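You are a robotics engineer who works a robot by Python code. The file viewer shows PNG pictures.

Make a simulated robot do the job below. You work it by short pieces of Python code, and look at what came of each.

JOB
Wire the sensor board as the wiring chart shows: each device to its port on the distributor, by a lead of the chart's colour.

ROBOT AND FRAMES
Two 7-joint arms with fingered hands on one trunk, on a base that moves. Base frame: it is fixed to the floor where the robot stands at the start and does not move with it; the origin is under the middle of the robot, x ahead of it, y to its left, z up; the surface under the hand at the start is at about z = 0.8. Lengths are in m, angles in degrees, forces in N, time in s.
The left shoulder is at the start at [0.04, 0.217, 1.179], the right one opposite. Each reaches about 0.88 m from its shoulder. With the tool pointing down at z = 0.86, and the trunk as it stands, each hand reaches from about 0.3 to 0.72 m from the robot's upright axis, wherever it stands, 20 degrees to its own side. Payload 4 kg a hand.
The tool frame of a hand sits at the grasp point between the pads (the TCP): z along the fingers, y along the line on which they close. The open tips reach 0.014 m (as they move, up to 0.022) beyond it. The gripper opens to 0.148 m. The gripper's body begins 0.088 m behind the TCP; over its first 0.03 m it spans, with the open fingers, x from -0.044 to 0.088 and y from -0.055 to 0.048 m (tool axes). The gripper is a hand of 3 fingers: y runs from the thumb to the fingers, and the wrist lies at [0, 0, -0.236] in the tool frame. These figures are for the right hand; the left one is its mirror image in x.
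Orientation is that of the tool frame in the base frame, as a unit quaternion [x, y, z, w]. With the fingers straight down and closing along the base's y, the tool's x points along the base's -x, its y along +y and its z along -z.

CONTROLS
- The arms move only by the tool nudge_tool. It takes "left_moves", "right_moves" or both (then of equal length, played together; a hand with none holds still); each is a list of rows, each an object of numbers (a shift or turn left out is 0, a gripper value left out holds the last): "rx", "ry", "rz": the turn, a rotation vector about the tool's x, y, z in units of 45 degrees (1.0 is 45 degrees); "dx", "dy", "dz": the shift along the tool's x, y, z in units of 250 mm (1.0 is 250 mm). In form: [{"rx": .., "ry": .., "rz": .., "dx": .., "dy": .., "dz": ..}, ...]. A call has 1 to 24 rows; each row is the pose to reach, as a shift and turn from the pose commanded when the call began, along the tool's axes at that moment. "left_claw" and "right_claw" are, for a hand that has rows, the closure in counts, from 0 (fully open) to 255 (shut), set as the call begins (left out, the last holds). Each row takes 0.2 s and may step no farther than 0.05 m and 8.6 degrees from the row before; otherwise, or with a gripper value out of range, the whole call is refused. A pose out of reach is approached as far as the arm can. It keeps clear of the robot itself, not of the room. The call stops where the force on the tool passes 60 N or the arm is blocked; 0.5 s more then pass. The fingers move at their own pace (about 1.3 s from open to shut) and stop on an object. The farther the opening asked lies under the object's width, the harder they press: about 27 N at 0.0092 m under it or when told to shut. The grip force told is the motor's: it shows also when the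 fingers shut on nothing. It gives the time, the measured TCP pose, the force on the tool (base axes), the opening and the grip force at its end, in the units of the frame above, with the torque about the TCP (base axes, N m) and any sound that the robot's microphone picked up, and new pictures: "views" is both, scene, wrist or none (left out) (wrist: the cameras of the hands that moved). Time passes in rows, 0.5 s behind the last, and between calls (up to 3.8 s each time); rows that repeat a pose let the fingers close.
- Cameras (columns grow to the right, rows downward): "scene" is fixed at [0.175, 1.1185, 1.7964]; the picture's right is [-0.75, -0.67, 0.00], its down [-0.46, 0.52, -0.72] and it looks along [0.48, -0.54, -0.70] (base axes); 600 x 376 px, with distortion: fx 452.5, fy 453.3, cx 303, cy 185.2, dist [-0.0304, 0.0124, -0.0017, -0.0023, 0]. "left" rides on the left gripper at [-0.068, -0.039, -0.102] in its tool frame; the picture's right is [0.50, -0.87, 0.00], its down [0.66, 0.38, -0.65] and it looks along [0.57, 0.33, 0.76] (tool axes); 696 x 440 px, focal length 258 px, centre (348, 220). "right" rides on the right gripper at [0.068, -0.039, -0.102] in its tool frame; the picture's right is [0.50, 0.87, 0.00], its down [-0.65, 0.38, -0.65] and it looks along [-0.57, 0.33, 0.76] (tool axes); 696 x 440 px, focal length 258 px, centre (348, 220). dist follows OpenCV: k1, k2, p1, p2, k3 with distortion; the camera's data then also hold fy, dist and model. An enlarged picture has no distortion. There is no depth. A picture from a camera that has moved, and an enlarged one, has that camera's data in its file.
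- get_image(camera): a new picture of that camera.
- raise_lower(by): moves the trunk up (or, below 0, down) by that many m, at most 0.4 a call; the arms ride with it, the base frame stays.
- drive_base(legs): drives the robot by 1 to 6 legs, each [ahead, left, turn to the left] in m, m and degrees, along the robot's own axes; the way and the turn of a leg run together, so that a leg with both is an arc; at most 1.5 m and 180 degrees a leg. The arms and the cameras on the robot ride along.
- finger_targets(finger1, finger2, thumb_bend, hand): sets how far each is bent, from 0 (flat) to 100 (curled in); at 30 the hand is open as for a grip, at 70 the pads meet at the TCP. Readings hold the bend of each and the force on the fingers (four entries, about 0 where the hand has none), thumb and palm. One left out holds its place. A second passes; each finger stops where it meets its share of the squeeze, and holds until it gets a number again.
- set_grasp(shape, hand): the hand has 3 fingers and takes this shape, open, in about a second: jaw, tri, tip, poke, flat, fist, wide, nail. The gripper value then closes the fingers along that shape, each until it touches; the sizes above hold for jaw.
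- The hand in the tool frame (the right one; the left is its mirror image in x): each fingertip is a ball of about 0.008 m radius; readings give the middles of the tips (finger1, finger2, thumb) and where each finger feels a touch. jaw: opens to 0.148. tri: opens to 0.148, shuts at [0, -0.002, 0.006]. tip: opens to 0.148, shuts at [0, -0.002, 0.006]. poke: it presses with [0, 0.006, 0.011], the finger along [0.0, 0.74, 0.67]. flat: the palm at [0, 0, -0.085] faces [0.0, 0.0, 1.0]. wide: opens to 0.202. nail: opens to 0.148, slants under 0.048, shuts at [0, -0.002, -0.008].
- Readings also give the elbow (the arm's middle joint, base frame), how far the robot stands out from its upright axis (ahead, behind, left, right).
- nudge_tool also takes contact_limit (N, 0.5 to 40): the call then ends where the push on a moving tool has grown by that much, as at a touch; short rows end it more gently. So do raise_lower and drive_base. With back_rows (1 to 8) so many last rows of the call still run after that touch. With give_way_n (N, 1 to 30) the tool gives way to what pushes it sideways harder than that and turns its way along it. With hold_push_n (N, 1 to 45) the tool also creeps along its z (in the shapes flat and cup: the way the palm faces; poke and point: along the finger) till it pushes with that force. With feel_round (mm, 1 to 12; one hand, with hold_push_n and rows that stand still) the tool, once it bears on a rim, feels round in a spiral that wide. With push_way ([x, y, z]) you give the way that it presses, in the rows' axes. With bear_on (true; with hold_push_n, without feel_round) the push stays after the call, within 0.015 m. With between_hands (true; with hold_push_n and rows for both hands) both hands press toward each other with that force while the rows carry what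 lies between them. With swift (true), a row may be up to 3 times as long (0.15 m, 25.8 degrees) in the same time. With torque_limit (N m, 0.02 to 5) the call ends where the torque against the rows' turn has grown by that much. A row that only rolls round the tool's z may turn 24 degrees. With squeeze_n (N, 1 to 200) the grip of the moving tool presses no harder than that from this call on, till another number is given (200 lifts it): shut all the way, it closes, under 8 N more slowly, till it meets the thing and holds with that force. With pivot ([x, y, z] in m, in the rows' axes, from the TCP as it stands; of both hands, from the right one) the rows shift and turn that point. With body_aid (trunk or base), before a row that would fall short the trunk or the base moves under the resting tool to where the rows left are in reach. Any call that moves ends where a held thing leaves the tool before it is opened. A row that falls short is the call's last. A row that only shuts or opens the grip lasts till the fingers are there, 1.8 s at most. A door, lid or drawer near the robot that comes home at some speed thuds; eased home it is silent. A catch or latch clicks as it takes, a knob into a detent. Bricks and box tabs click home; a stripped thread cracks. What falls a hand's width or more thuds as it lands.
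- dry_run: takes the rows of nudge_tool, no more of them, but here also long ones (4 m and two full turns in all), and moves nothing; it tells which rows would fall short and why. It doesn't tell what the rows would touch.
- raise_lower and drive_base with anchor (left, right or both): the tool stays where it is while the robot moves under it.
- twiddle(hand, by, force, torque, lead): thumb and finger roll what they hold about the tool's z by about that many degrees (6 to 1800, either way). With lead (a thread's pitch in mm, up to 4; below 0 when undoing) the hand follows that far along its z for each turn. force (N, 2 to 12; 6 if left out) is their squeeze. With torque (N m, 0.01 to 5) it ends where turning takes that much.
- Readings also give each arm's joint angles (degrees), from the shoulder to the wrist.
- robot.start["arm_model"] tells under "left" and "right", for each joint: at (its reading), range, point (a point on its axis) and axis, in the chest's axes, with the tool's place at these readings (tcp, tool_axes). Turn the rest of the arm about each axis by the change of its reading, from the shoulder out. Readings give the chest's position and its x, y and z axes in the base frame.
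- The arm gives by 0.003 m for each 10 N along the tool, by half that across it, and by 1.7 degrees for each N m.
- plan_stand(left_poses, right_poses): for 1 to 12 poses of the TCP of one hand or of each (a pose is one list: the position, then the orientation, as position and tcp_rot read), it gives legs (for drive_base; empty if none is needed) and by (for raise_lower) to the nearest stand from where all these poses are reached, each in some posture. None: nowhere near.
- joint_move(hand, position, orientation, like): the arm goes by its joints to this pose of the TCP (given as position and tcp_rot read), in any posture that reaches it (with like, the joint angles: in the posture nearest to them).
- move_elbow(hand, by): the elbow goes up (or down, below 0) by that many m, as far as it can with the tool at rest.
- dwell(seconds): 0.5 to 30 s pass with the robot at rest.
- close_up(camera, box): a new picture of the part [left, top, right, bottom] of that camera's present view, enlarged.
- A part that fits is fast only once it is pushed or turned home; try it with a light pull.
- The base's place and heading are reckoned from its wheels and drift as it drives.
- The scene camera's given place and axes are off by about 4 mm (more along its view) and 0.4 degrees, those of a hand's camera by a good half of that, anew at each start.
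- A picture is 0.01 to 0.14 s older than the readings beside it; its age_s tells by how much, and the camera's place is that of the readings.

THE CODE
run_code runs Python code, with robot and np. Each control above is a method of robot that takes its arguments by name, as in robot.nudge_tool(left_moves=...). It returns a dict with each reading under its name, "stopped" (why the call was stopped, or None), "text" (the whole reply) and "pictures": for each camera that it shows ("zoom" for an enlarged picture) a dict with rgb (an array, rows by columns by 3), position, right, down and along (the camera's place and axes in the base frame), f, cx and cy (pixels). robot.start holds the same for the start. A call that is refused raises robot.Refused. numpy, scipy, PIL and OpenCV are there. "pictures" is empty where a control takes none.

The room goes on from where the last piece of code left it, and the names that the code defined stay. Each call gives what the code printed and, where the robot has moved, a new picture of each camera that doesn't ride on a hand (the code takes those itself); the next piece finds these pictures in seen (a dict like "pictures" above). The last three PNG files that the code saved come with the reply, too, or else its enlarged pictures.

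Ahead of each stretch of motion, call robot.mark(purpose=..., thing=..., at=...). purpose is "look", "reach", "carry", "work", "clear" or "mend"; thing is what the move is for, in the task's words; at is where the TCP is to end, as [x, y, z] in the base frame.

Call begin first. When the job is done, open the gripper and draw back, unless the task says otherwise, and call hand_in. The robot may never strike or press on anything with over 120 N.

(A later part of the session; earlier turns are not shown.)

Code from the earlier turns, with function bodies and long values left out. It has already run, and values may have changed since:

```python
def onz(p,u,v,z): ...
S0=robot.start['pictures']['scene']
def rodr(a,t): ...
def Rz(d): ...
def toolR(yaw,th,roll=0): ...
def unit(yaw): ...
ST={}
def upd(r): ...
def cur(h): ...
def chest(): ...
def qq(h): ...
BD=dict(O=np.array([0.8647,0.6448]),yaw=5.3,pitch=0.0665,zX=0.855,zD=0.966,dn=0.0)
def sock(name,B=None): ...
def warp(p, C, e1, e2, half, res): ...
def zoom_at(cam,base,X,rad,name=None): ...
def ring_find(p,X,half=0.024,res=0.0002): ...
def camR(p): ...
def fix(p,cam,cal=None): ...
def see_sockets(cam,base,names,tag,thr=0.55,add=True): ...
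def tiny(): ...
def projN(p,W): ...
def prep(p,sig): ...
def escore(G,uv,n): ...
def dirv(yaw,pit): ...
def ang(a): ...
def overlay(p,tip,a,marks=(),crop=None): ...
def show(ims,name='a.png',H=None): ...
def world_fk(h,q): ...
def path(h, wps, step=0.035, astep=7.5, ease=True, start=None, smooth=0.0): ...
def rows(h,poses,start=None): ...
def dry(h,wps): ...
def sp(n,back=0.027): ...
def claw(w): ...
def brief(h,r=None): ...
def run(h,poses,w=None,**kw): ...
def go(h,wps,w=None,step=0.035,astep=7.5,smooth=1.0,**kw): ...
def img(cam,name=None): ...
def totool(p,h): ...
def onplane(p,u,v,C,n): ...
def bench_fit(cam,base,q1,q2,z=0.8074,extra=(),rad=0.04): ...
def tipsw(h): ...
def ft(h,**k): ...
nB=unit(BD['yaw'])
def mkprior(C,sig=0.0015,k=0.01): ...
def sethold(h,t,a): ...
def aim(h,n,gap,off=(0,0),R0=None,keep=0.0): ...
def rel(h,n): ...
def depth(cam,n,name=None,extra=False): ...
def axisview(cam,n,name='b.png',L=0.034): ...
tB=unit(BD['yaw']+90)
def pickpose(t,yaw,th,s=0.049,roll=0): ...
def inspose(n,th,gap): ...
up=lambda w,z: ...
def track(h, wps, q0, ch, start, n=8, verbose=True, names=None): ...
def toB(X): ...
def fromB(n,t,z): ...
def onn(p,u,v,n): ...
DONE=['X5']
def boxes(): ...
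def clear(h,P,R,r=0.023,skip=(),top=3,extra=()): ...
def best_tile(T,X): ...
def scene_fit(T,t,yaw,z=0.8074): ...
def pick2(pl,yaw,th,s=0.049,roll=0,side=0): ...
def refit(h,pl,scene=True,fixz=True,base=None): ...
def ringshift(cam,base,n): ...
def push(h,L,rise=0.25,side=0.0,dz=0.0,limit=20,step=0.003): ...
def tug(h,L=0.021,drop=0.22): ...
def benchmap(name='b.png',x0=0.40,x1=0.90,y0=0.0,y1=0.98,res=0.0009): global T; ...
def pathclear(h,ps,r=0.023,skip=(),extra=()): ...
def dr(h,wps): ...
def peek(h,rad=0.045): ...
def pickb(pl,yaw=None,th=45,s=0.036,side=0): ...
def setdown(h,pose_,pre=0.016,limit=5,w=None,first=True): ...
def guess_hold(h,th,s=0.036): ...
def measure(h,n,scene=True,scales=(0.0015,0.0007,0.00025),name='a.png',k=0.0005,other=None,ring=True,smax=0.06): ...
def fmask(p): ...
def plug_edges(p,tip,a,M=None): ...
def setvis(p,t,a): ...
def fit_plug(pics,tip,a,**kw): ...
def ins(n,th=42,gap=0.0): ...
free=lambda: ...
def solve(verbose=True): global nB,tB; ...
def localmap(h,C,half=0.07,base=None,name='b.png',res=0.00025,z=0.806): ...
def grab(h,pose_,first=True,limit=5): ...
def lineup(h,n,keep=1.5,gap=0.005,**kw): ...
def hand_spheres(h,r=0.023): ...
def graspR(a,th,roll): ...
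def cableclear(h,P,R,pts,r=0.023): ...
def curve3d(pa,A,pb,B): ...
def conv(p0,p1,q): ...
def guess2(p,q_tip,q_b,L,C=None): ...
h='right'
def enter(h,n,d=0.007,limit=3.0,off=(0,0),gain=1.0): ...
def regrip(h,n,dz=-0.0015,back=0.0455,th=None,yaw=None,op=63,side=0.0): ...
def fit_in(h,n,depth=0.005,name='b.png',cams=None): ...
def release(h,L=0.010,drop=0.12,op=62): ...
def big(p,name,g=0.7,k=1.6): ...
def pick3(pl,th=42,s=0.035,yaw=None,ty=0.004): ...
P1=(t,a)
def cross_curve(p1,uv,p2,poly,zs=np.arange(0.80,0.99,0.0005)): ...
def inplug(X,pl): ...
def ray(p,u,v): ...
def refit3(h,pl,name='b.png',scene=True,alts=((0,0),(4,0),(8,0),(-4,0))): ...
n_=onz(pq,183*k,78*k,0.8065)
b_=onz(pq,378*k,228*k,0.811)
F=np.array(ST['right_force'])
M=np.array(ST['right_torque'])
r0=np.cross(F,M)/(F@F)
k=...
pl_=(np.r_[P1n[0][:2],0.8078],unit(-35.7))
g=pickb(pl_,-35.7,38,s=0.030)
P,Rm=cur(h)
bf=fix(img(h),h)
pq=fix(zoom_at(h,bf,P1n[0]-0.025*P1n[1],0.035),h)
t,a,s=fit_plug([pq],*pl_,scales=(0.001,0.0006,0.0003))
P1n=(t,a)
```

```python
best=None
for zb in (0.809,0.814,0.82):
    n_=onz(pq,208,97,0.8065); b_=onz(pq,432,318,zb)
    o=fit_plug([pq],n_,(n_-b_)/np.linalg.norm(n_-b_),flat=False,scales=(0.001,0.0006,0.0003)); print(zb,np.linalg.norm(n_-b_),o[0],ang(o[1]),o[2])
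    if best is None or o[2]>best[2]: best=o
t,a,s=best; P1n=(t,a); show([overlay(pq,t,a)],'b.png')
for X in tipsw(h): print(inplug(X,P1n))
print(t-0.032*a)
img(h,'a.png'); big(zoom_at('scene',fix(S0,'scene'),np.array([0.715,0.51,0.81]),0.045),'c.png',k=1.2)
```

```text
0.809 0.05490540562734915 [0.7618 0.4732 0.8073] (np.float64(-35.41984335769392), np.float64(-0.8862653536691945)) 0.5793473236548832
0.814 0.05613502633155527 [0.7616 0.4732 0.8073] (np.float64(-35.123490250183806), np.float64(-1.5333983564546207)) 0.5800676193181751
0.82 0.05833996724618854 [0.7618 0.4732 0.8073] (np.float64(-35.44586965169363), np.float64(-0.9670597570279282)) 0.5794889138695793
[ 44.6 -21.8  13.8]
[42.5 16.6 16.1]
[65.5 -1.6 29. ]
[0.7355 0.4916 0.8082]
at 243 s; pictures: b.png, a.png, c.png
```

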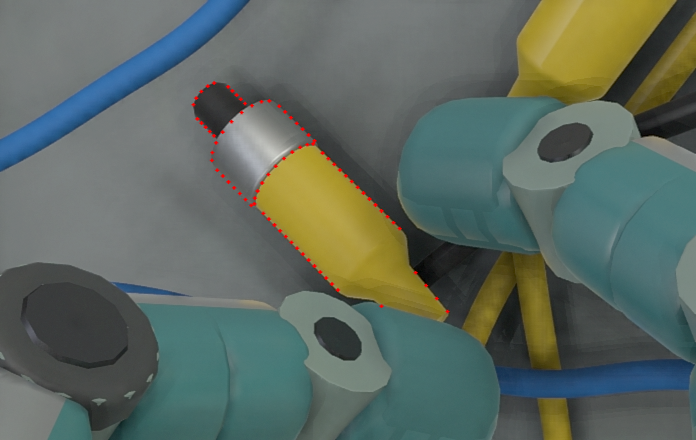

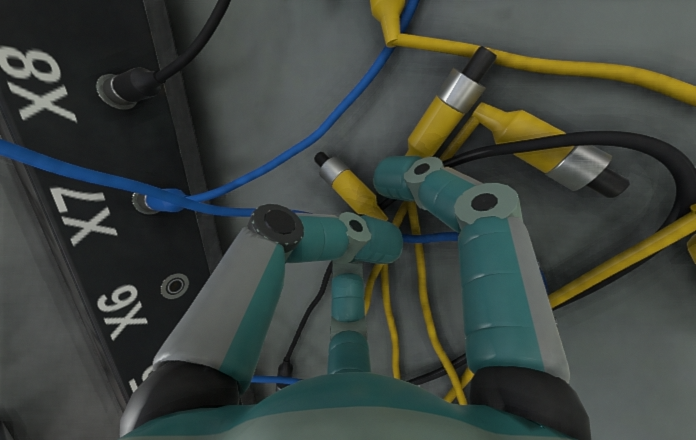

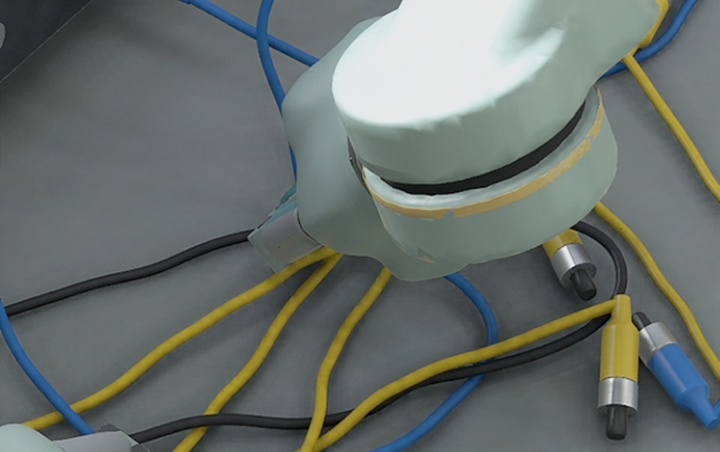

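```python
P,Rm=cur(h); a0=unit(-35.4)
robot.mark(purpose='mend',thing='fingertips off the cords, beside the yellow plug',at=(P+a0*0.011).tolist())
r=run(h,[(P+[0,0,0.007],Rm),(P+a0*0.005+[0,0,0.010],Rm),(P+a0*0.011+[0,0,0.008],Rm)])
def look1(h,pl,name='b.png',flat=False):
    bf=fix(img(h),h); pq=fix(zoom_at(h,bf,pl[0]-0.025*pl[1],0.035),h); best=None; y,p_=ang(pl[1])
    for ds,dp in ((0,0),(0.006,0),(-0.006,0),(0,-8),(-0.006,-8),(0.012,0),(-0.012,0)):
        o=fit_plug([pq],pl[0]+ds*pl[1],dirv(y,p_+dp),flat=flat,scales=(0.002,0.001,0.0004))
        if 0.802<o[0][2]<0.83 and (best is None or o[2]>best[2]): best=o
    t,a,s=best; print('plug',t,np.round(ang(a),1),'score %.2f'%s,'tips(s,lat,h)',[inplug(X,(t,a)).tolist() for X in tipsw(h)[:2]],'axis h %.1f'%((t-0.033*a)[2]*1000-800))
    show([overlay(pq,t,a)],name); return t,a
P1n=look1(h,P1n)
```

```text
right t=244.9 stop: None P [0.7402 0.4857 0.8312] yaw/pit -35.7 -7.1 F [-0.8, -0.2, 0.2] w 0.0174 grip 0.2 ff [0.1, 0.1, 0.0, 0.0, 0.1, 0.0] q [107, 16, -123, 97, -137, 110, 106] el [0.6256, 0.3196, 1.1473]
   ! right joints allow a turn about the tool's z of: [80.0, -290.0]
plug [0.7522 0.4853 0.8163] [  5.8 -26.7] score 0.43 tips(s,lat,h) [[28.9, -10.1, 19.9], [2.9, 19.5, 19.3]] axis h 31.1
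at 245 s; pictures: scene, b.png
```

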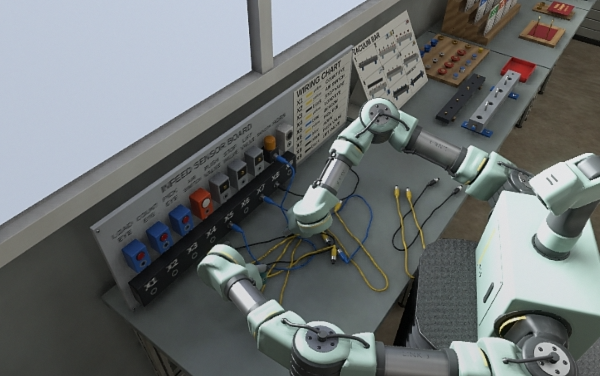

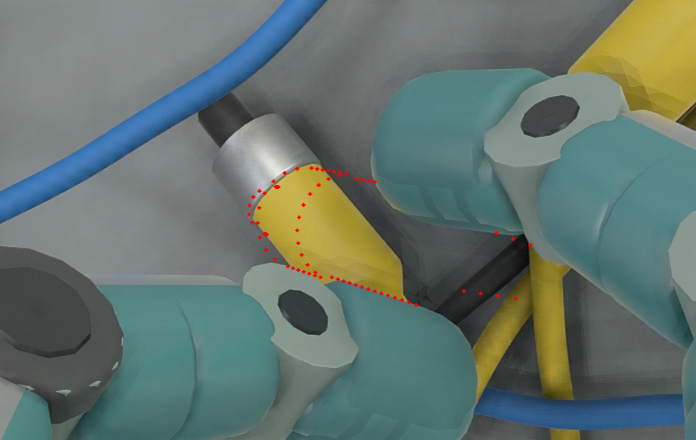

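```python
bf=fix(img(h,'a.png'),h); pq=fix(zoom_at(h,bf,np.array([0.7618,0.4732,0.8073])-0.025*unit(-35.4),0.035),h)
n_=onz(pq,212,98,0.8074); b_=onz(pq,362,292,0.8074); a=(n_-b_)/np.linalg.norm(n_-b_); print(n_,ang(a))
pq['smax']=0.04
t,a,s=fit_plug([pq],n_,a,flat=False,scales=(0.0008,0.0005,0.0003)); print(t,ang(a),s); show([overlay(pq,t,a)],'b.png'); P1n=(t,a)
for X in tipsw(h): print(inplug(X,P1n))
```

```text
[0.768  0.47   0.8074] (np.float64(-44.55240788159818), np.float64(0.0))
[0.7697 0.4715 0.8058] (np.float64(-38.03353286621467), np.float64(-6.27315550987307)) 0.5350798044045033
[ 36.1 -27.2  19.9]
[37.8 12.2 19.3]
[58.2 -7.6 34.8]
at 245 s; pictures: a.png, b.png
```

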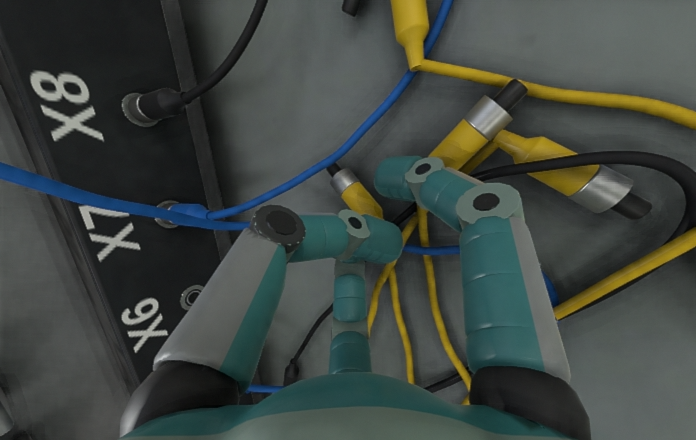

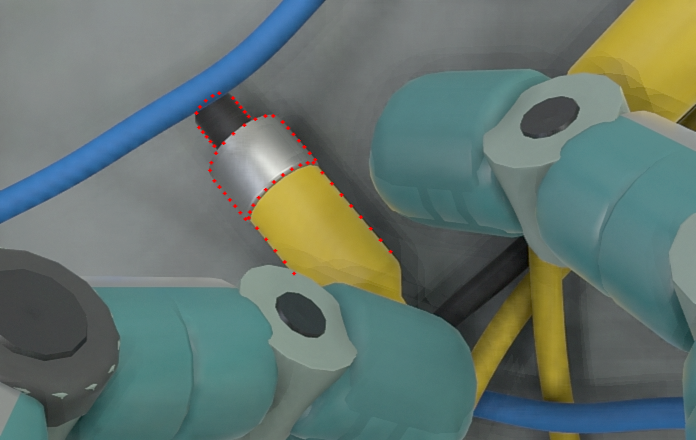

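```python
P,Rm=cur(h); lat=unit(-38+90)
r=go(h,[(P+lat*0.002+a0*0.001+[0,0,-0.014],Rm)],step=0.004,contact_limit=4)
bf=fix(img(h,'a.png'),h); pq=fix(zoom_at(h,bf,P1n[0]-0.025*P1n[1],0.035),h); pq['smax']=0.04
t,a,s=fit_plug([pq],*P1n,flat=False,scales=(0.0012,0.0006,0.0003)); print(t,ang(a),s); show([overlay(pq,t,a)],'b.png')
for X in tipsw(h): print(inplug(X,(t,a)))
```

```text
right t=246.5 stop: stopped in row 5 (right hand): the force on the tool changed by as much as was asked; the commanded pose now lies on the row's line, as far along as the tool got P [0.7405 0.4871 0.8255] yaw/pit -35.8 -7.1 F [1.7, 0.9, 3.6] w 0.0183 grip 1.5 ff [3.0, 0.0, 0.1, 0.0, 0.0, 0.0] q [106, 16, -123, 96, -137, 109, 107] el [0.6268, 0.3183, 1.1407]
   ! right_touch: [[0.032, 0.0237, 0.0019], -, -]
   ! right joints allow a turn about the tool's z of: [80.0, -290.0]
   ! stopped in row 5 (right hand): the force on the tool changed by as much as was asked; the commanded pose now lies on the row's line, as far along as the tool got
[0.7652 0.4661 0.8045] (np.float64(-41.80367554964949), np.float64(-8.663086491619627)) 0.49206190767172037
[ 37.9 -23.2  12.1]
[39.5 18.  13.6]
[58.6 -3.2 29.1]
at 248 s; pictures: scene, a.png, b.png
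```

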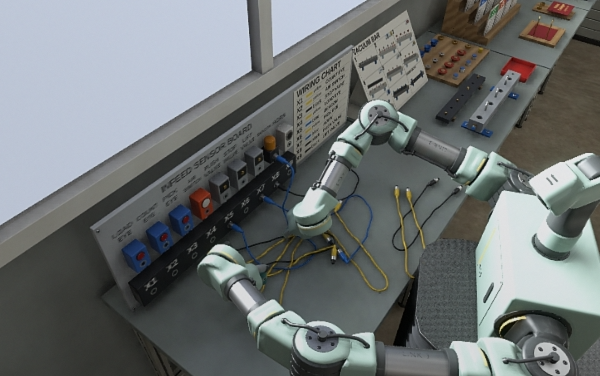

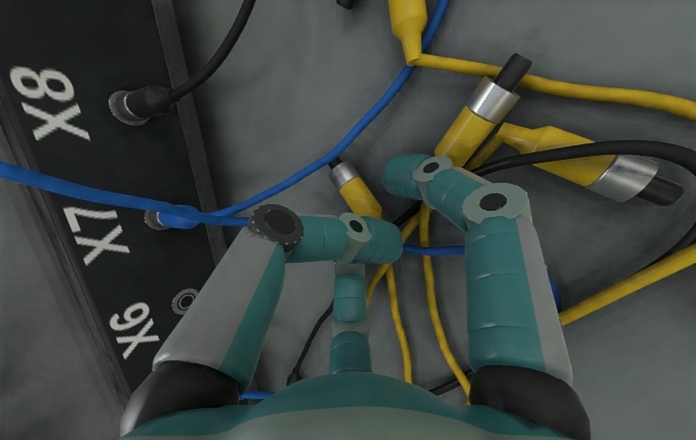

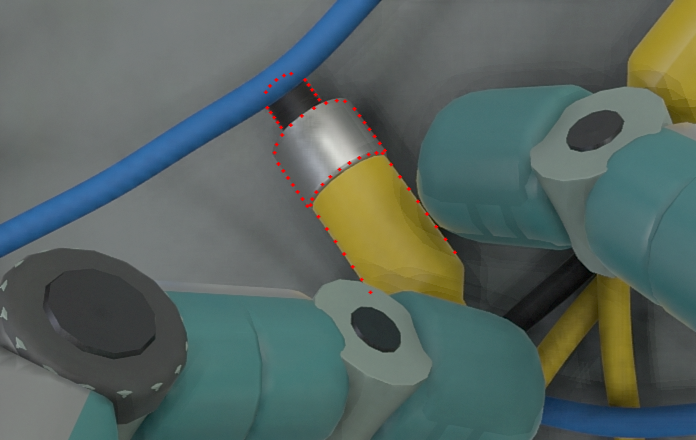

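```python
P1n=(t,a)
ft(h,finger1=66,finger2=65)
P,Rm=cur(h); z=tipsw(h)[:2,2]; print(z)
dz=min(0,0.8075-z.mean())
r=go(h,[(P+lat*0.001+[0,0,dz],Rm)],step=0.003,contact_limit=4)
bf=fix(img(h),h); pq=fix(zoom_at(h,bf,P1n[0]-0.025*P1n[1],0.035),h); pq['smax']=0.04
t,a,s=fit_plug([pq],*P1n,flat=False,scales=(0.0012,0.0006,0.0003)); print(t,ang(a),s); show([overlay(pq,t,a)],'b.png')
for X in tipsw(h): print(inplug(X,(t,a)))
```

```text
right t=249.3 P [0.7409 0.4873 0.8252] F [0.2, 0.5, 0.5] ff [2.2, 2.4, 0.1, 0.0, 0.0, 0.0] grip 2.5 tips [[0.012, 0.0065, 0.0059], [-0.0138, 0.0085, 0.0072], [-0.0004, 0.0185, -0.019]] [67.0, 65.0, 89.0] z [0.8165 0.8144 0.8288] ['right_touch: [[0.0058, 0.0079, 0.0089], [-0.0085, 0.0094, 0.0082], -]']
[0.8165 0.8144]
right t=251.0 stop: stopped in row 4 (right hand): the force on the tool changed by as much as was asked; the commanded pose now lies on the row's line, as far along as the tool got P [0.7394 0.4844 0.8224] yaw/pit -35.9 -7.1 F [0.1, -1.3, 3.1] w 0.0146 grip 0.7 ff [1.1, 0.2, 0.0, 0.0, 0.1, 0.0] q [106, 16, -123, 96, -137, 109, 107] el [0.6301, 0.3183, 1.1379]
   ! right_touch: [[0.0038, 0.0061, 0.0081], -, -]
   ! right joints allow a turn about the tool's z of: [80.0, -290.0]
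   ! stopped in row 4 (right hand): the force on the tool changed by as much as was asked; the commanded pose now lies on the row's line, as far along as the tool got
[0.7692 0.4729 0.7943] (np.float64(-27.65025837970755), np.float64(-25.595528314437818)) 0.41524582216020434
[ 33.4 -13.6  14.7]
[35.3 14.5 11.4]
[59.9  0.2 25.2]
at 252 s; pictures: scene, b.png
```

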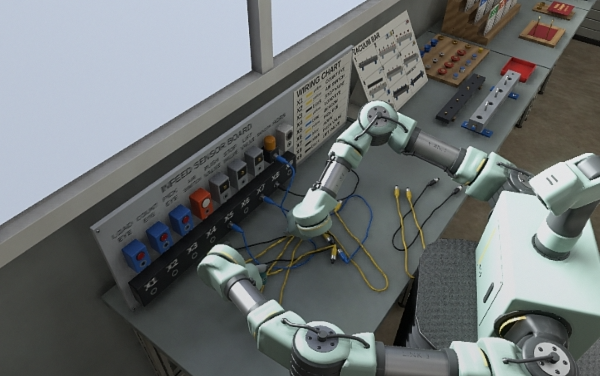

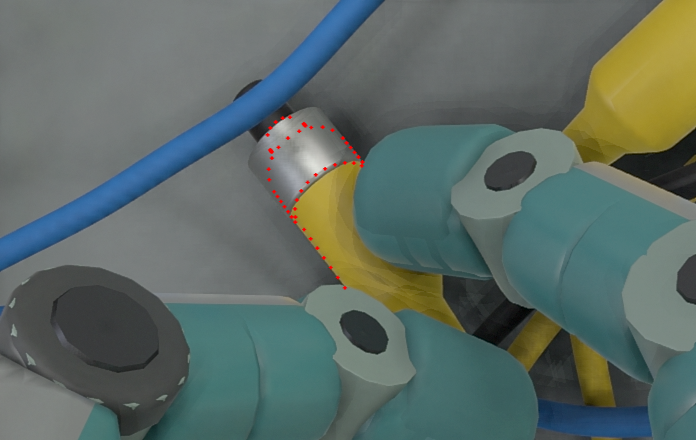

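```python
P,Rm=cur(h)
r=run(h,[(P+[0,0,-0.002],rodr(a0,np.radians(3))@Rm)]); print(tipsw(h)[:2,2])
ft(h,finger1=78,finger2=78)
peek(h)
```

```text
right t=253.9 stop: None P [0.7391 0.4847 0.822 ] yaw/pit -35.5 -7.0 F [0.7, -0.5, 4.6] w 0.0143 grip 2.7 ff [2.3, 2.3, 0.0, 0.0, 0.0, 0.0] q [106, 17, -123, 99, -139, 109, 110] el [0.6307, 0.3132, 1.1385]
   ! right_touch: [[0.0047, 0.0075, 0.0087], [-0.0102, 0.0113, 0.0078], -]
   ! right joints allow a turn about the tool's z of: [80.0, -290.0]
[0.8138 0.8128]
right t=254.9 P [0.7401 0.4858 0.819 ] F [-0.5, 0.5, 0.6] ff [9.1, 8.4, 0.1, 0.0, 0.0, 0.0] grip 8.9 tips [[0.0093, -0.0002, 0.0041], [-0.0137, 0.0041, 0.0053], [0.0005, 0.0199, -0.0223]] [71.0, 67.0, 93.0] z [0.8155 0.813  0.8243] ['right_touch: [[0.0049, 0.0019, 0.0109], [-0.009, 0.0059, 0.007], -]']
at 256 s; pictures: scene, a.png
```

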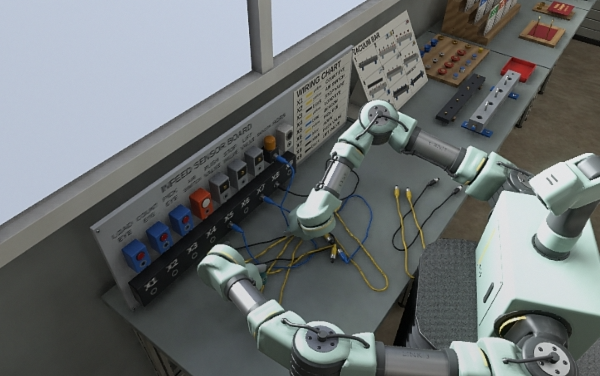

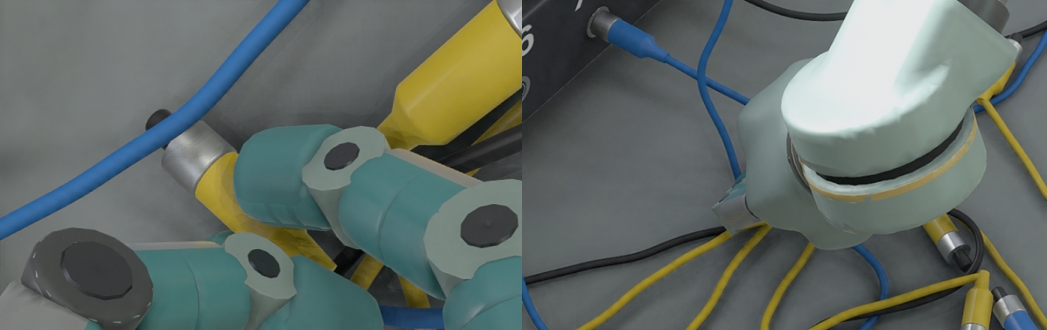

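```python
P,Rm=cur(h); guess_hold(h,45,0.031)
fin=aim(h,'X6',0.022,R0=toolR(BD['yaw'],45))
robot.mark(purpose='carry',thing='yellow plug to port X6',at=fin[0].tolist())
w1=(P-a0*0.016+[0,0,0.010],Rm); w2=(np.array([0.700,0.508,0.868]),toolR(-26,40)); w3=(np.array([0.712,0.556,0.885]),toolR(-8,43))
print(dr(h,[w1,w2,w3,fin]))
r=go(h,[w1,w2,w3,fin],step=0.017,astep=6,smooth=0.8)
measure(h,'X6',name='a.png')
big(zoom_at('scene',fix(S0,'scene'),np.array([0.72,0.55,0.84]),0.15),'b.png',k=1.4)
```

```text
every row is in reach
True
right t=258.9 stop: None P [0.8058 0.5635 0.8674] yaw/pit 5.0 0.2 F [0.2, 0.2, -0.9] w 0.0203 grip 8.7 ff [9.2, 8.4, 0.1, 0.1, 0.0, 0.1] q [109, 20, -122, 98, -148, 85, 86] el [0.6305, 0.2895, 1.1545]
   ! right_touch: [[0.0058, 0.0019, 0.011], [-0.0085, 0.0061, 0.0072], -]
   ! right joints allow a turn about the tool's z of: [100.0, -270.0]
cam shift [0.3 0.2 0.4] was [-20.8  -0.4   1.2   0.1   0.2] now (n,t,z,yaw,pitch) [-17.1   4.8   3.4  11.1  10.7] score 0.79 s 35.6 pinch off [-1.   0.5  4.5] th 34
at 259 s; pictures: scene, a.png, b.png
```

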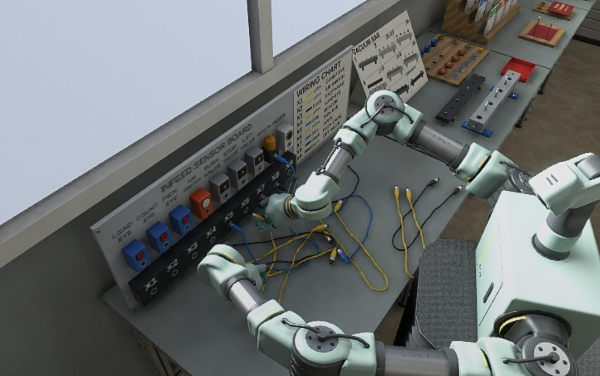

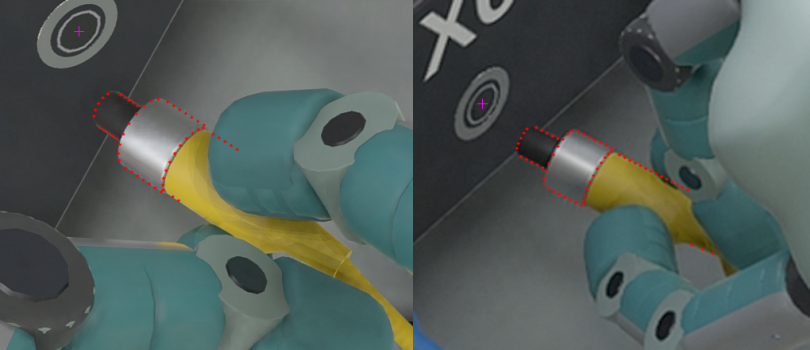

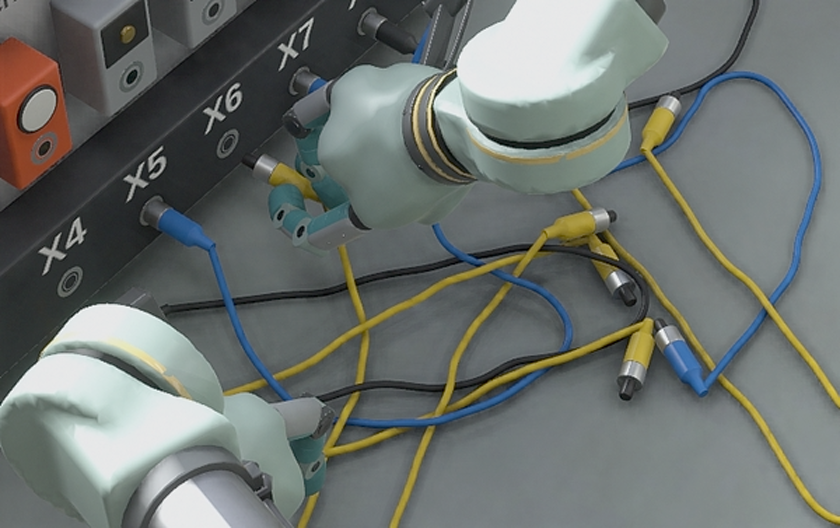

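```python
print(clear(h,*aim(h,'X6',-0.006,keep=1.5),r=0.013,top=4))
r=go(h,[aim(h,'X6',0.0045,keep=1.5)],step=0.008,astep=5)
measure(h,'X6',name='b.png')
show([axisview(h,'X6',None),axisview('scene','X6',None)],'a.png',H=230)
```

```text
['th2-dist 19', 'f21-plugX5 19', 'f20-dist 21', 'f10-dist 25']
right t=260.2 stop: None P [0.818  0.5677 0.8694] yaw/pit -4.8 -9.3 F [0.2, 0.5, -0.8] w 0.0201 grip 9.6 ff [9.1, 8.4, 0.0, 0.1, 0.0, 0.0] q [108, 17, -119, 83, -133, 88, 76] el [0.6252, 0.3148, 1.15]
   ! right_touch: [[0.0057, 0.002, 0.0115], [-0.0078, 0.0061, 0.007], -]
   ! right joints allow a turn about the tool's z of: [120.0, -260.0]
cam shift [ 0.2 -0.6 -0.3] was [-5.   1.8 -0.7  1.2  1.2] now (n,t,z,yaw,pitch) [-4.8  0.8 -0.3  0.8  1.9] score 0.79 s 35.7 pinch off [-0.2  1.2  4.6] th 33
at 260 s; pictures: scene, b.png, a.png
```

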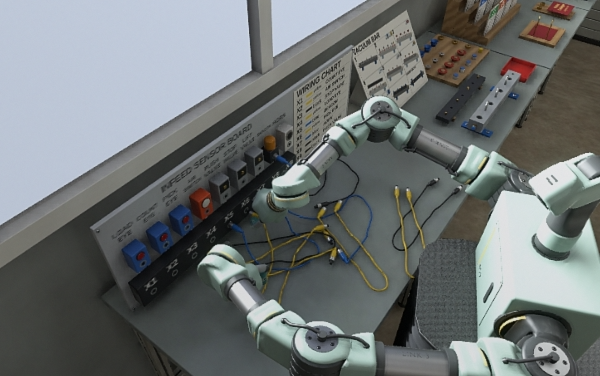

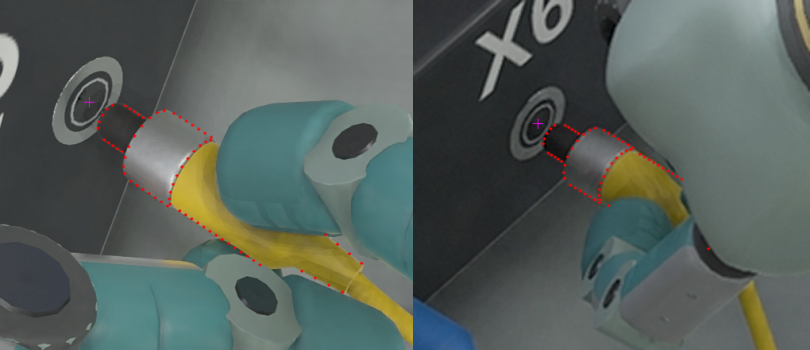

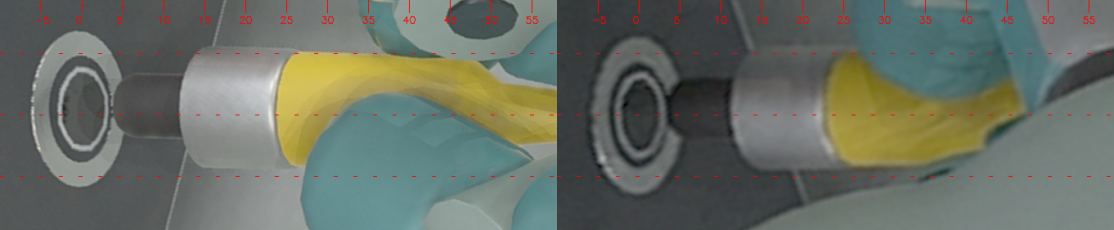

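```python
robot.mark(purpose='work',thing='push the yellow plug into port X6',at=(cur(h)[0]+nB*0.012).tolist())
r=enter(h,'X6',d=0.008,limit=3.5,gain=0.8)
t,a=fit_in(h,'X6',depth=0.004)
```

```text
right t=262.1 stop: stopped in row 5 (right hand): the force on the tool changed by as much as was asked; the commanded pose now lies on the row's line, as far along as the tool got P [0.827  0.5657 0.8702] yaw/pit -4.8 -9.4 F [0.4, -0.6, 0.0] w 0.0201 grip 8.6 ff [8.8, 8.0, 0.1, 0.0, 0.0, 0.1] q [107, 17, -119, 81, -132, 88, 74] el [0.6274, 0.3175, 1.1489]
   ! right_touch: [[0.006, 0.0028, 0.0107], [-0.008, 0.0072, 0.0074], -]
   ! right joints allow a turn about the tool's z of: [120.0, -250.0]
   ! stopped in row 5 (right hand): the force on the tool changed by as much as was asked; the commanded pose now lies on the row's line, as far along as the tool got
   rel [ 4.  -2.   0.4  0.8  1.8] F [ 0.3 -0.6  0. ]
X6 nose [ 3.  -0.1 -0.2] yaw,pitch [1.4 2.6] boot [-47.   -1.3  -2.5] score 0.82
at 262 s; pictures: scene, a.png, b.png
```

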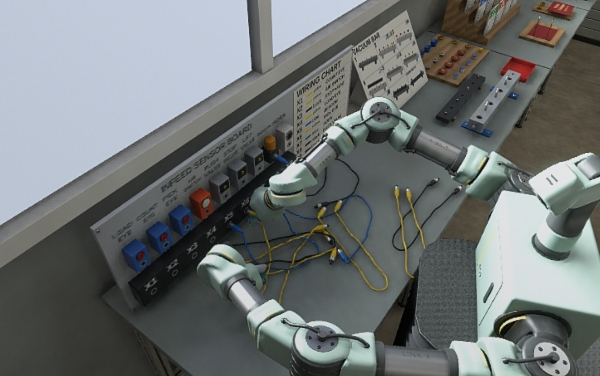

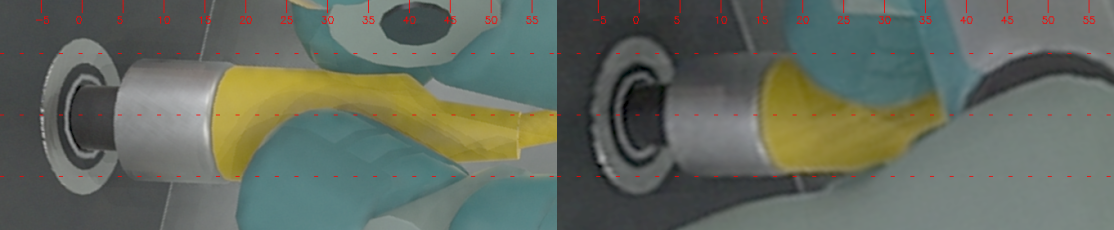

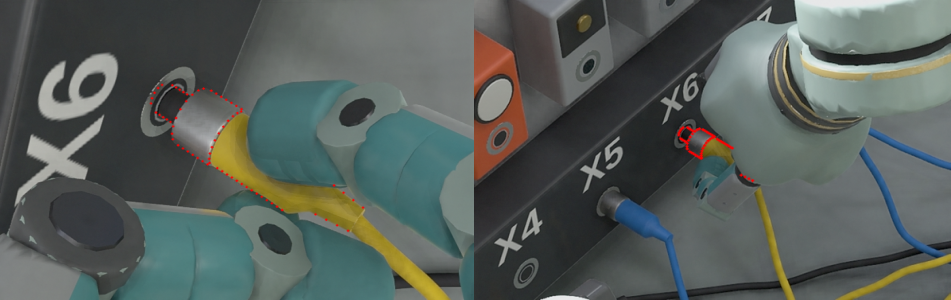

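```python
r=push(h,0.0075,rise=0.1,side=0.0005,limit=6.0)
t,a=fit_in(h,'X6',depth=0.005)
```

```text
right t=263.5 stop: stopped in row 3 (right hand): the force on the tool changed by as much as was asked; the commanded pose now lies on the row's line, as far along as the tool got P [0.8301 0.5667 0.8709] yaw/pit -5.0 -9.8 F [-0.4, 0.5, -0.4] w 0.0199 grip 8.7 ff [9.3, 8.2, 0.1, 0.0, 0.1, 0.0] q [107, 17, -118, 80, -132, 88, 73] el [0.6289, 0.3225, 1.1489]
   ! right_touch: [[0.006, 0.0038, 0.0106], [-0.007, 0.0086, 0.0072], -]
   ! right joints allow a turn about the tool's z of: [120.0, -250.0]
   ! stopped in row 3 (right hand): the force on the tool changed by as much as was asked; the commanded pose now lies on the row's line, as far along as the tool got
   F(n,t,z) [-0.4  0.5 -0.4] [[0.0107, 0.0005, 0.0042], [-0.0116, 0.0069, 0.0051]]
X6 nose [ 4.5 -0.7  0.9] yaw,pitch [-0.9  7.2] boot [-45.1   0.1  -5.3] score 0.73
at 264 s; pictures: scene, b.png
```

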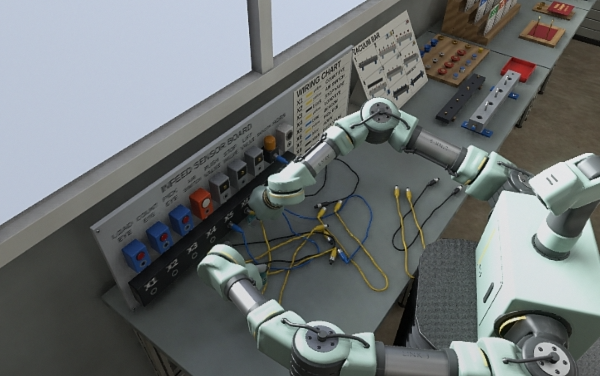

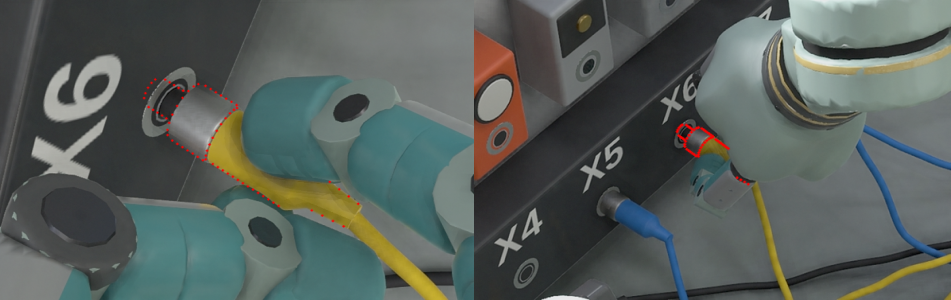

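```python
show([axisview(h,'X6',None),axisview('scene','X6',None)],'a.png',H=260)
```

```text
at 264 s; pictures: a.png
```

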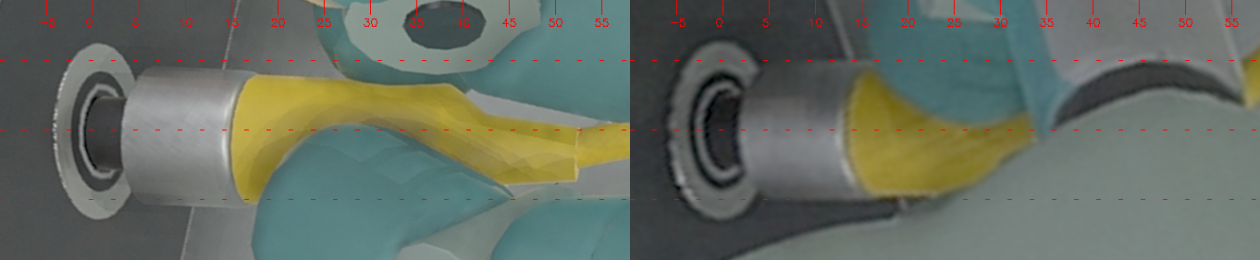

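```python
def regrip(h,n,th=40,yaw=None,op=63,depth=0.0045):
    ft(h,finger1=op,finger2=op)
    t,a=fit_in(h,n,depth=depth,name=None); b=Rz(-BD['yaw'])@(t-0.05*a-sock(n))
    side=np.clip(b[1],-0.004,0.004)*0.7; dz=np.clip(b[2],-0.006,0.002)*0.3-0.0038
    Rm=toolR(BD['yaw'] if yaw is None else yaw,th); tp=np.array(ST[h+'_fingertips']); cx=(tp[0,0]+tp[1,0])/2
    Pn=sock(n)-nB*0.0453+tB*side+[0,0,dz]-Rm@np.array([cx/2,0.002,0.006])
    r=go(h,[(Pn,Rm)],step=0.012,astep=6)
    print('   tips(n,t,z)',np.round(1000*(tipsw(h)[:2]-sock(n))@Rz(BD['yaw']),1).tolist())
    return fit_in(h,n,depth=depth)
t,a=regrip(h,'X6',th=40,yaw=2)
```

```text
right t=264.7 P [0.8303 0.5666 0.8709] F [-0.9, -0.2, 0.9] ff [0.0, 0.1, 0.0, 0.1, 0.1, 0.0] grip 0.1 tips [[0.0195, 0.0101, 0.0061], [-0.0188, 0.0105, 0.0063], [0.0001, 0.0194, -0.0243]] [63.0, 63.0, 92.0] z [0.8604 0.8594 0.8794] []
X6 nose [ 3.5  0.1 -0.4] yaw,pitch [2.2 2.7] boot [-46.4  -1.8  -2.8] score 0.84
right t=265.6 stop: None P [0.8119 0.5661 0.8614] yaw/pit 2.0 -4.9 F [0.1, -0.4, -0.3] w 0.0194 grip 0.0 ff [0.0, 0.1, 0.0, 0.0, 0.1, 0.0] q [107, 20, -120, 92, -141, 85, 81] el [0.6282, 0.2994, 1.1486]
   ! right joints allow a turn about the tool's z of: [110.0, -270.0]
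   tips(n,t,z) [[-52.2, -19.9, -10.1], [-51.7, 17.5, -10.8]]
X6 nose [4.5 0.2 0.8] yaw,pitch [1.6 4.3] boot [-45.3  -1.1  -3. ] score 1.00
at 266 s; pictures: scene, b.png
```

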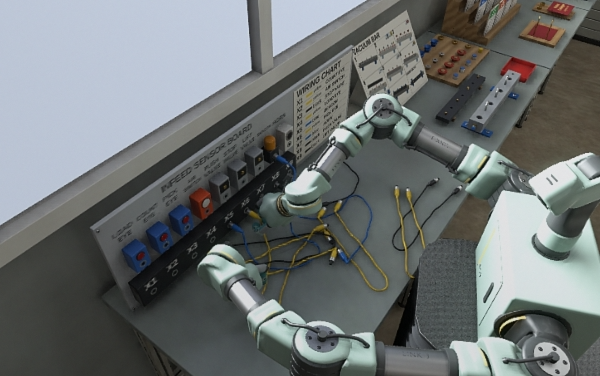

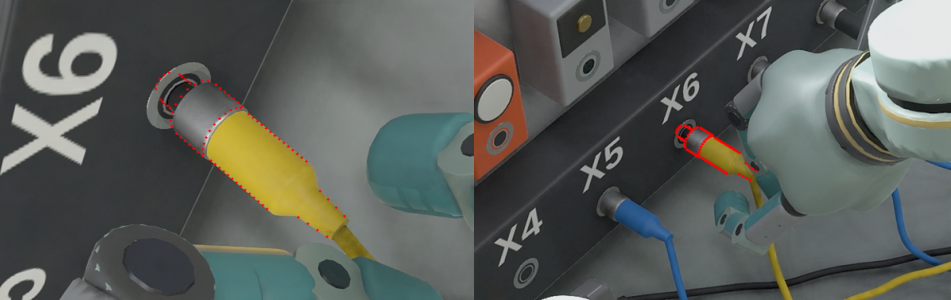

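```python
def home(h,n,L=0.021,limit=20,close=True):
    if close: ft(h,finger1=80,finger2=80)
    T_=1000*(tipsw(h)[:2]-sock(n))@Rz(BD['yaw']); print('   tips',np.round(T_,1).tolist())
    t,a=fit_in(h,n,depth=0.0045); B=Rz(-BD['yaw']); b=1000*B@(t-0.05*a-sock(n)); d=1000*(B@(t-sock(n)))[0]
    c=T_.mean(0); gap=abs(T_[0,1]-T_[1,1])
    ok=2.5<d<11.5 and abs(b[1])<4.5 and abs(b[2])<5 and abs(c[2]-b[2])<4 and 13<gap<26 and min(ST[h+'_finger forces'][:2])>4
    if not ok: print('CHECK FIRST',d,b,c,gap); return None
    r=push(h,L,rise=0.2,side=-0.7*b[1]/1000,dz=-0.7*b[2]/1000,limit=limit)
    show([axisview(h,n,None),axisview('scene',n,None)],'a.png',H=230); return r
r=home(h,'X6')
```

```text
right t=267.0 P [0.8108 0.5656 0.861 ] F [-2.3, -0.5, 0.1] ff [8.0, 5.4, 0.0, 0.0, 0.0, 0.0] grip 6.8 tips [[0.0071, 0.0007, -0.001], [-0.008, 0.0009, 0.0007], [0.0002, 0.0197, -0.0242]] [73.0, 72.0, 91.0] z [0.8613 0.8599 0.8669] ['right_touch: [[0.002, -0.0023, -0.0006], [-0.0028, -0.003, -0.0006], -]']
   tips [[-50.1, -8.1, 1.1], [-48.4, 7.0, -0.3]]
X6 nose [ 4.6  0.1 -0.1] yaw,pitch [ 0.5 -4.8] boot [-45.2  -0.4   4.1] score 0.99
right t=269.0 stop: None P [0.8238 0.5696 0.8627] yaw/pit 2.2 -5.6 F [-20.1, -3.8, -1.7] w 0.0133 grip 10.3 ff [12.0, 8.5, 0.0, 0.0, 0.0, 0.1] q [106, 19, -119, 87, -138, 83, 77] el [0.6326, 0.3001, 1.1404]
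   ! right_touch: [[0.003, 0.0053, -0.0012], [-0.0024, 0.0055, -0.0012], -]
   ! right joints allow a turn about the tool's z of: [110.0, -260.0]
   ! heard: snap
   F(n,t,z) [-20.3  -2.1  -1.7] [[0.0067, 0.0058, -0.0001], [-0.0085, 0.0072, 0.0012]]
at 269 s; pictures: scene, b.png, a.png
```

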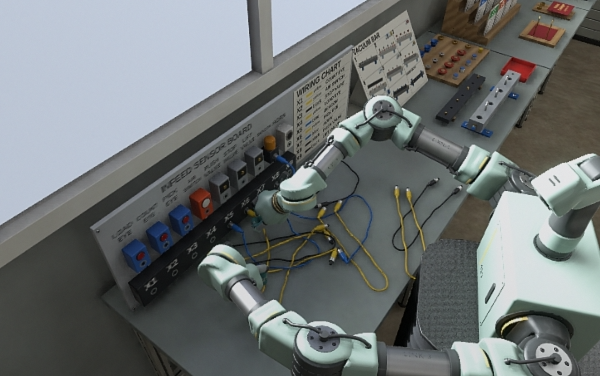

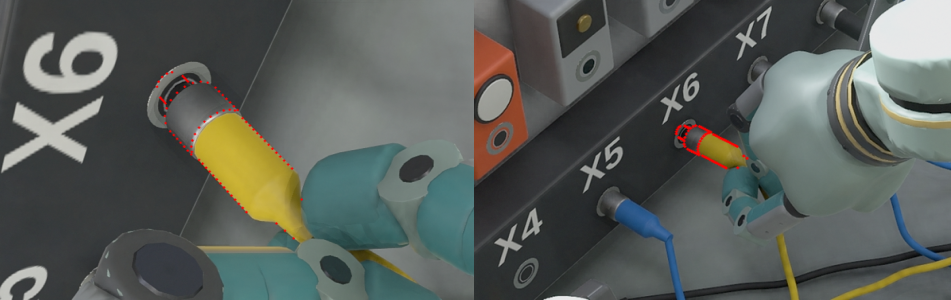

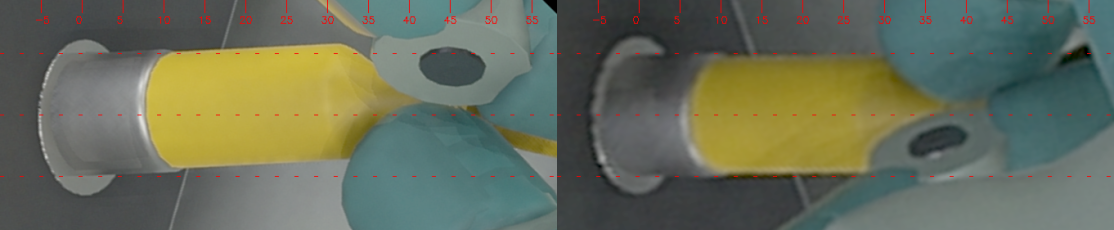

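```python
robot.mark(purpose='clear',thing='yellow plug seated in port X6',at=(cur(h)[0]-nB*0.03+[0,0,0.03]).tolist())
release(h,L=0.011); DONE.append('X6')
bf=fix(img(h,'a.png'),h)
print(ST['left_fingertips'],ST['left_bend'],qq('left'),ST['left_elbow'])
PL,RL=cur('left')
dr('left',[(PL+[0,0,0.04],RL),(np.array([0.70,0.87,0.92]),toolR(-15,35))])
K1=(np.array([0.798,0.768,0.8074]),unit(67)); g=pickb(K1,55,42,s=0.034); print(clear(h,*g)); dr(h,[up(g,0.06),g])
```

```text
right t=270.0 stop: None P [0.8196 0.5683 0.8608] yaw/pit 2.2 -5.1 F [-5.4, -0.5, 0.4] w 0.0123 grip 6.9 ff [8.0, 6.4, 0.0, 0.1, 0.1, 0.1] q [107, 20, -120, 89, -140, 84, 79] el [0.6308, 0.3012, 1.1448]
   ! right_touch: [[0.0021, 0.0001, -0.001], [-0.0036, 0.001, -0.0006], -]
   ! right joints allow a turn about the tool's z of: [110.0, -260.0]
   F(n,t,z) [-5.4 -0.   0.4]
right t=271.4 P [0.8225 0.5663 0.8607] F [-0.2, 0.0, -0.1] ff [0.0, 0.0, 0.1, 0.0, 0.1, 0.0] grip 0.0 tips [[0.0201, 0.0111, 0.0058], [-0.02, 0.0112, 0.0053], [0.0002, 0.0186, -0.0176]] [62.0, 62.0, 90.0] z [0.8491 0.8495 0.8622] []
[[-0.0256, 0.0142, 0.0071], [0.0258, 0.0156, 0.0061], [0.0001, -0.0301, 0.006]] [58.0, 58.0, 58.0] [  94.8   16.  -104.9   56.2  -80.4   85.6 -106.1] [0.3646, 0.8427, 1.0829]
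every row is in reach
['f11-bench 9', 'f21-bench 9', 'th0-bench 11']
every row is in reach
at 271 s; pictures: scene, a.png
```

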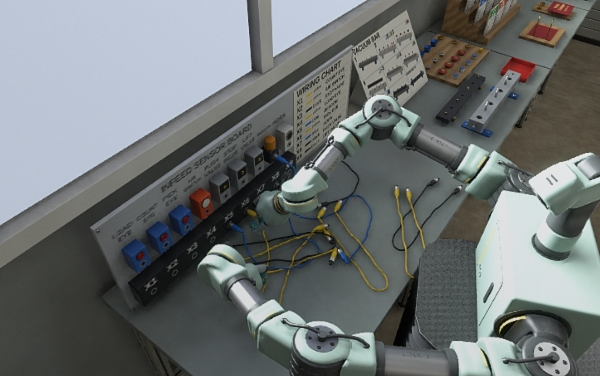

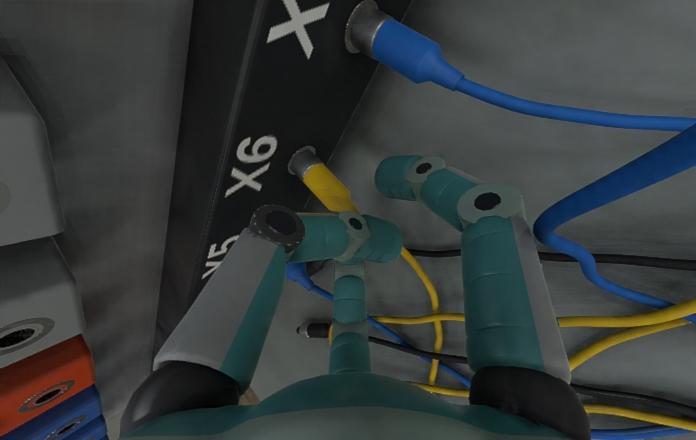

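```python
def go2(wl,wr,step=0.03,astep=7,smooth=0.8,lead=0,**kw):
    pl=path('left',wl,step,astep,smooth=smooth); pr=path('right',wr,step,astep,smooth=smooth)
    if lead>0: pr=[cur('right')]*lead+pr
    if lead<0: pl=[cur('left')]*(-lead)+pl
    n=max(len(pl),len(pr)); assert n<=24,n
    pl+=[pl[-1]]*(n-len(pl)); pr+=[pr[-1]]*(n-len(pr))
    sep=min(min(np.linalg.norm((a[0]+a[1]@c1)-(b[0]+b[1]@c2))-r1-r2 for _,c1,r1 in hand_spheres('left') for _,c2,r2 in hand_spheres('right')) for a,b in zip(pl,pr))
    print('rows',n,'hands apart %.3f'%sep,pathclear('left',pl),pathclear('right',pr))
    if kw.pop('test',False): return None
    r=upd(robot.nudge_tool(left_moves=rows('left',pl),right_moves=rows('right',pr),**kw)); brief('left'); brief('right',r); return r
P,Rm=cur(h)
hov=(g[0]+[-0.012,-0.012,0.05],g[1])
wr=[(P-nB*0.008+[0,0,0.028],Rm),(np.array([0.785,0.60,0.915]),toolR(18,41)),(np.array([0.768,0.68,0.905]),toolR(45,42)),hov]
wl=[(PL+[0,0,0.04],RL),(np.array([0.69,0.88,0.92]),toolR(-30,32))]
go2(wl,wr,step=0.025,test=True)
```

```text
rows 11 hands apart 0.096 [('th0-bench', 35), ('f21-bench', 36), ('cam-dev2', 84), ('cam-dev1', 85)] [('f20-plugX6', 3), ('f10-plugX6', 5), ('cam-dev5', 22), ('f12-plugX5', 26)]
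at 271 s; pictures: none, as the robot has not moved
```

```python
robot.mark(purpose='reach',thing='black plug for the STOP VALVE',at=g[0].tolist())
r=go2(wl,wr,step=0.025)
img('right','a.png'); benchmap('b.png',0.42,0.92,0.25,0.98,res=0.0007)
```

```text
rows 11 hands apart 0.096 [('th0-bench', 35), ('f21-bench', 36), ('cam-dev2', 84), ('cam-dev1', 85)] [('f20-plugX6', 3), ('f10-plugX6', 5), ('cam-dev5', 22), ('f12-plugX5', 26)]
left t=275.0 stop: None P [0.69   0.8789 0.9192] yaw/pit -30.0 -12.9 F [0.0, 0.1, 0.7] w 0.0448 grip 0.1 ff [0.0, 0.0, 0.0, 0.1, 0.0, 0.0] q [101, 30, -102, 58, -82, 74, -56] el [0.3001, 0.9043, 1.1169]
right t=275.0 stop: None P [0.7726 0.7286 0.8684] yaw/pit 54.7 -2.6 F [-0.3, -0.2, -0.6] w 0.0168 grip 0.0 ff [0.0, 0.0, 0.1, 0.0, 0.0, 0.0] q [100, 16, -109, 79, -123, 50, 36] el [0.6346, 0.3272, 1.109]
   ! left joints allow a turn about the tool's z of: [110.0, -230.0]
   ! right joints allow a turn about the tool's z of: [170.0, -220.0]
at 275 s; pictures: scene, a.png, b.png
```

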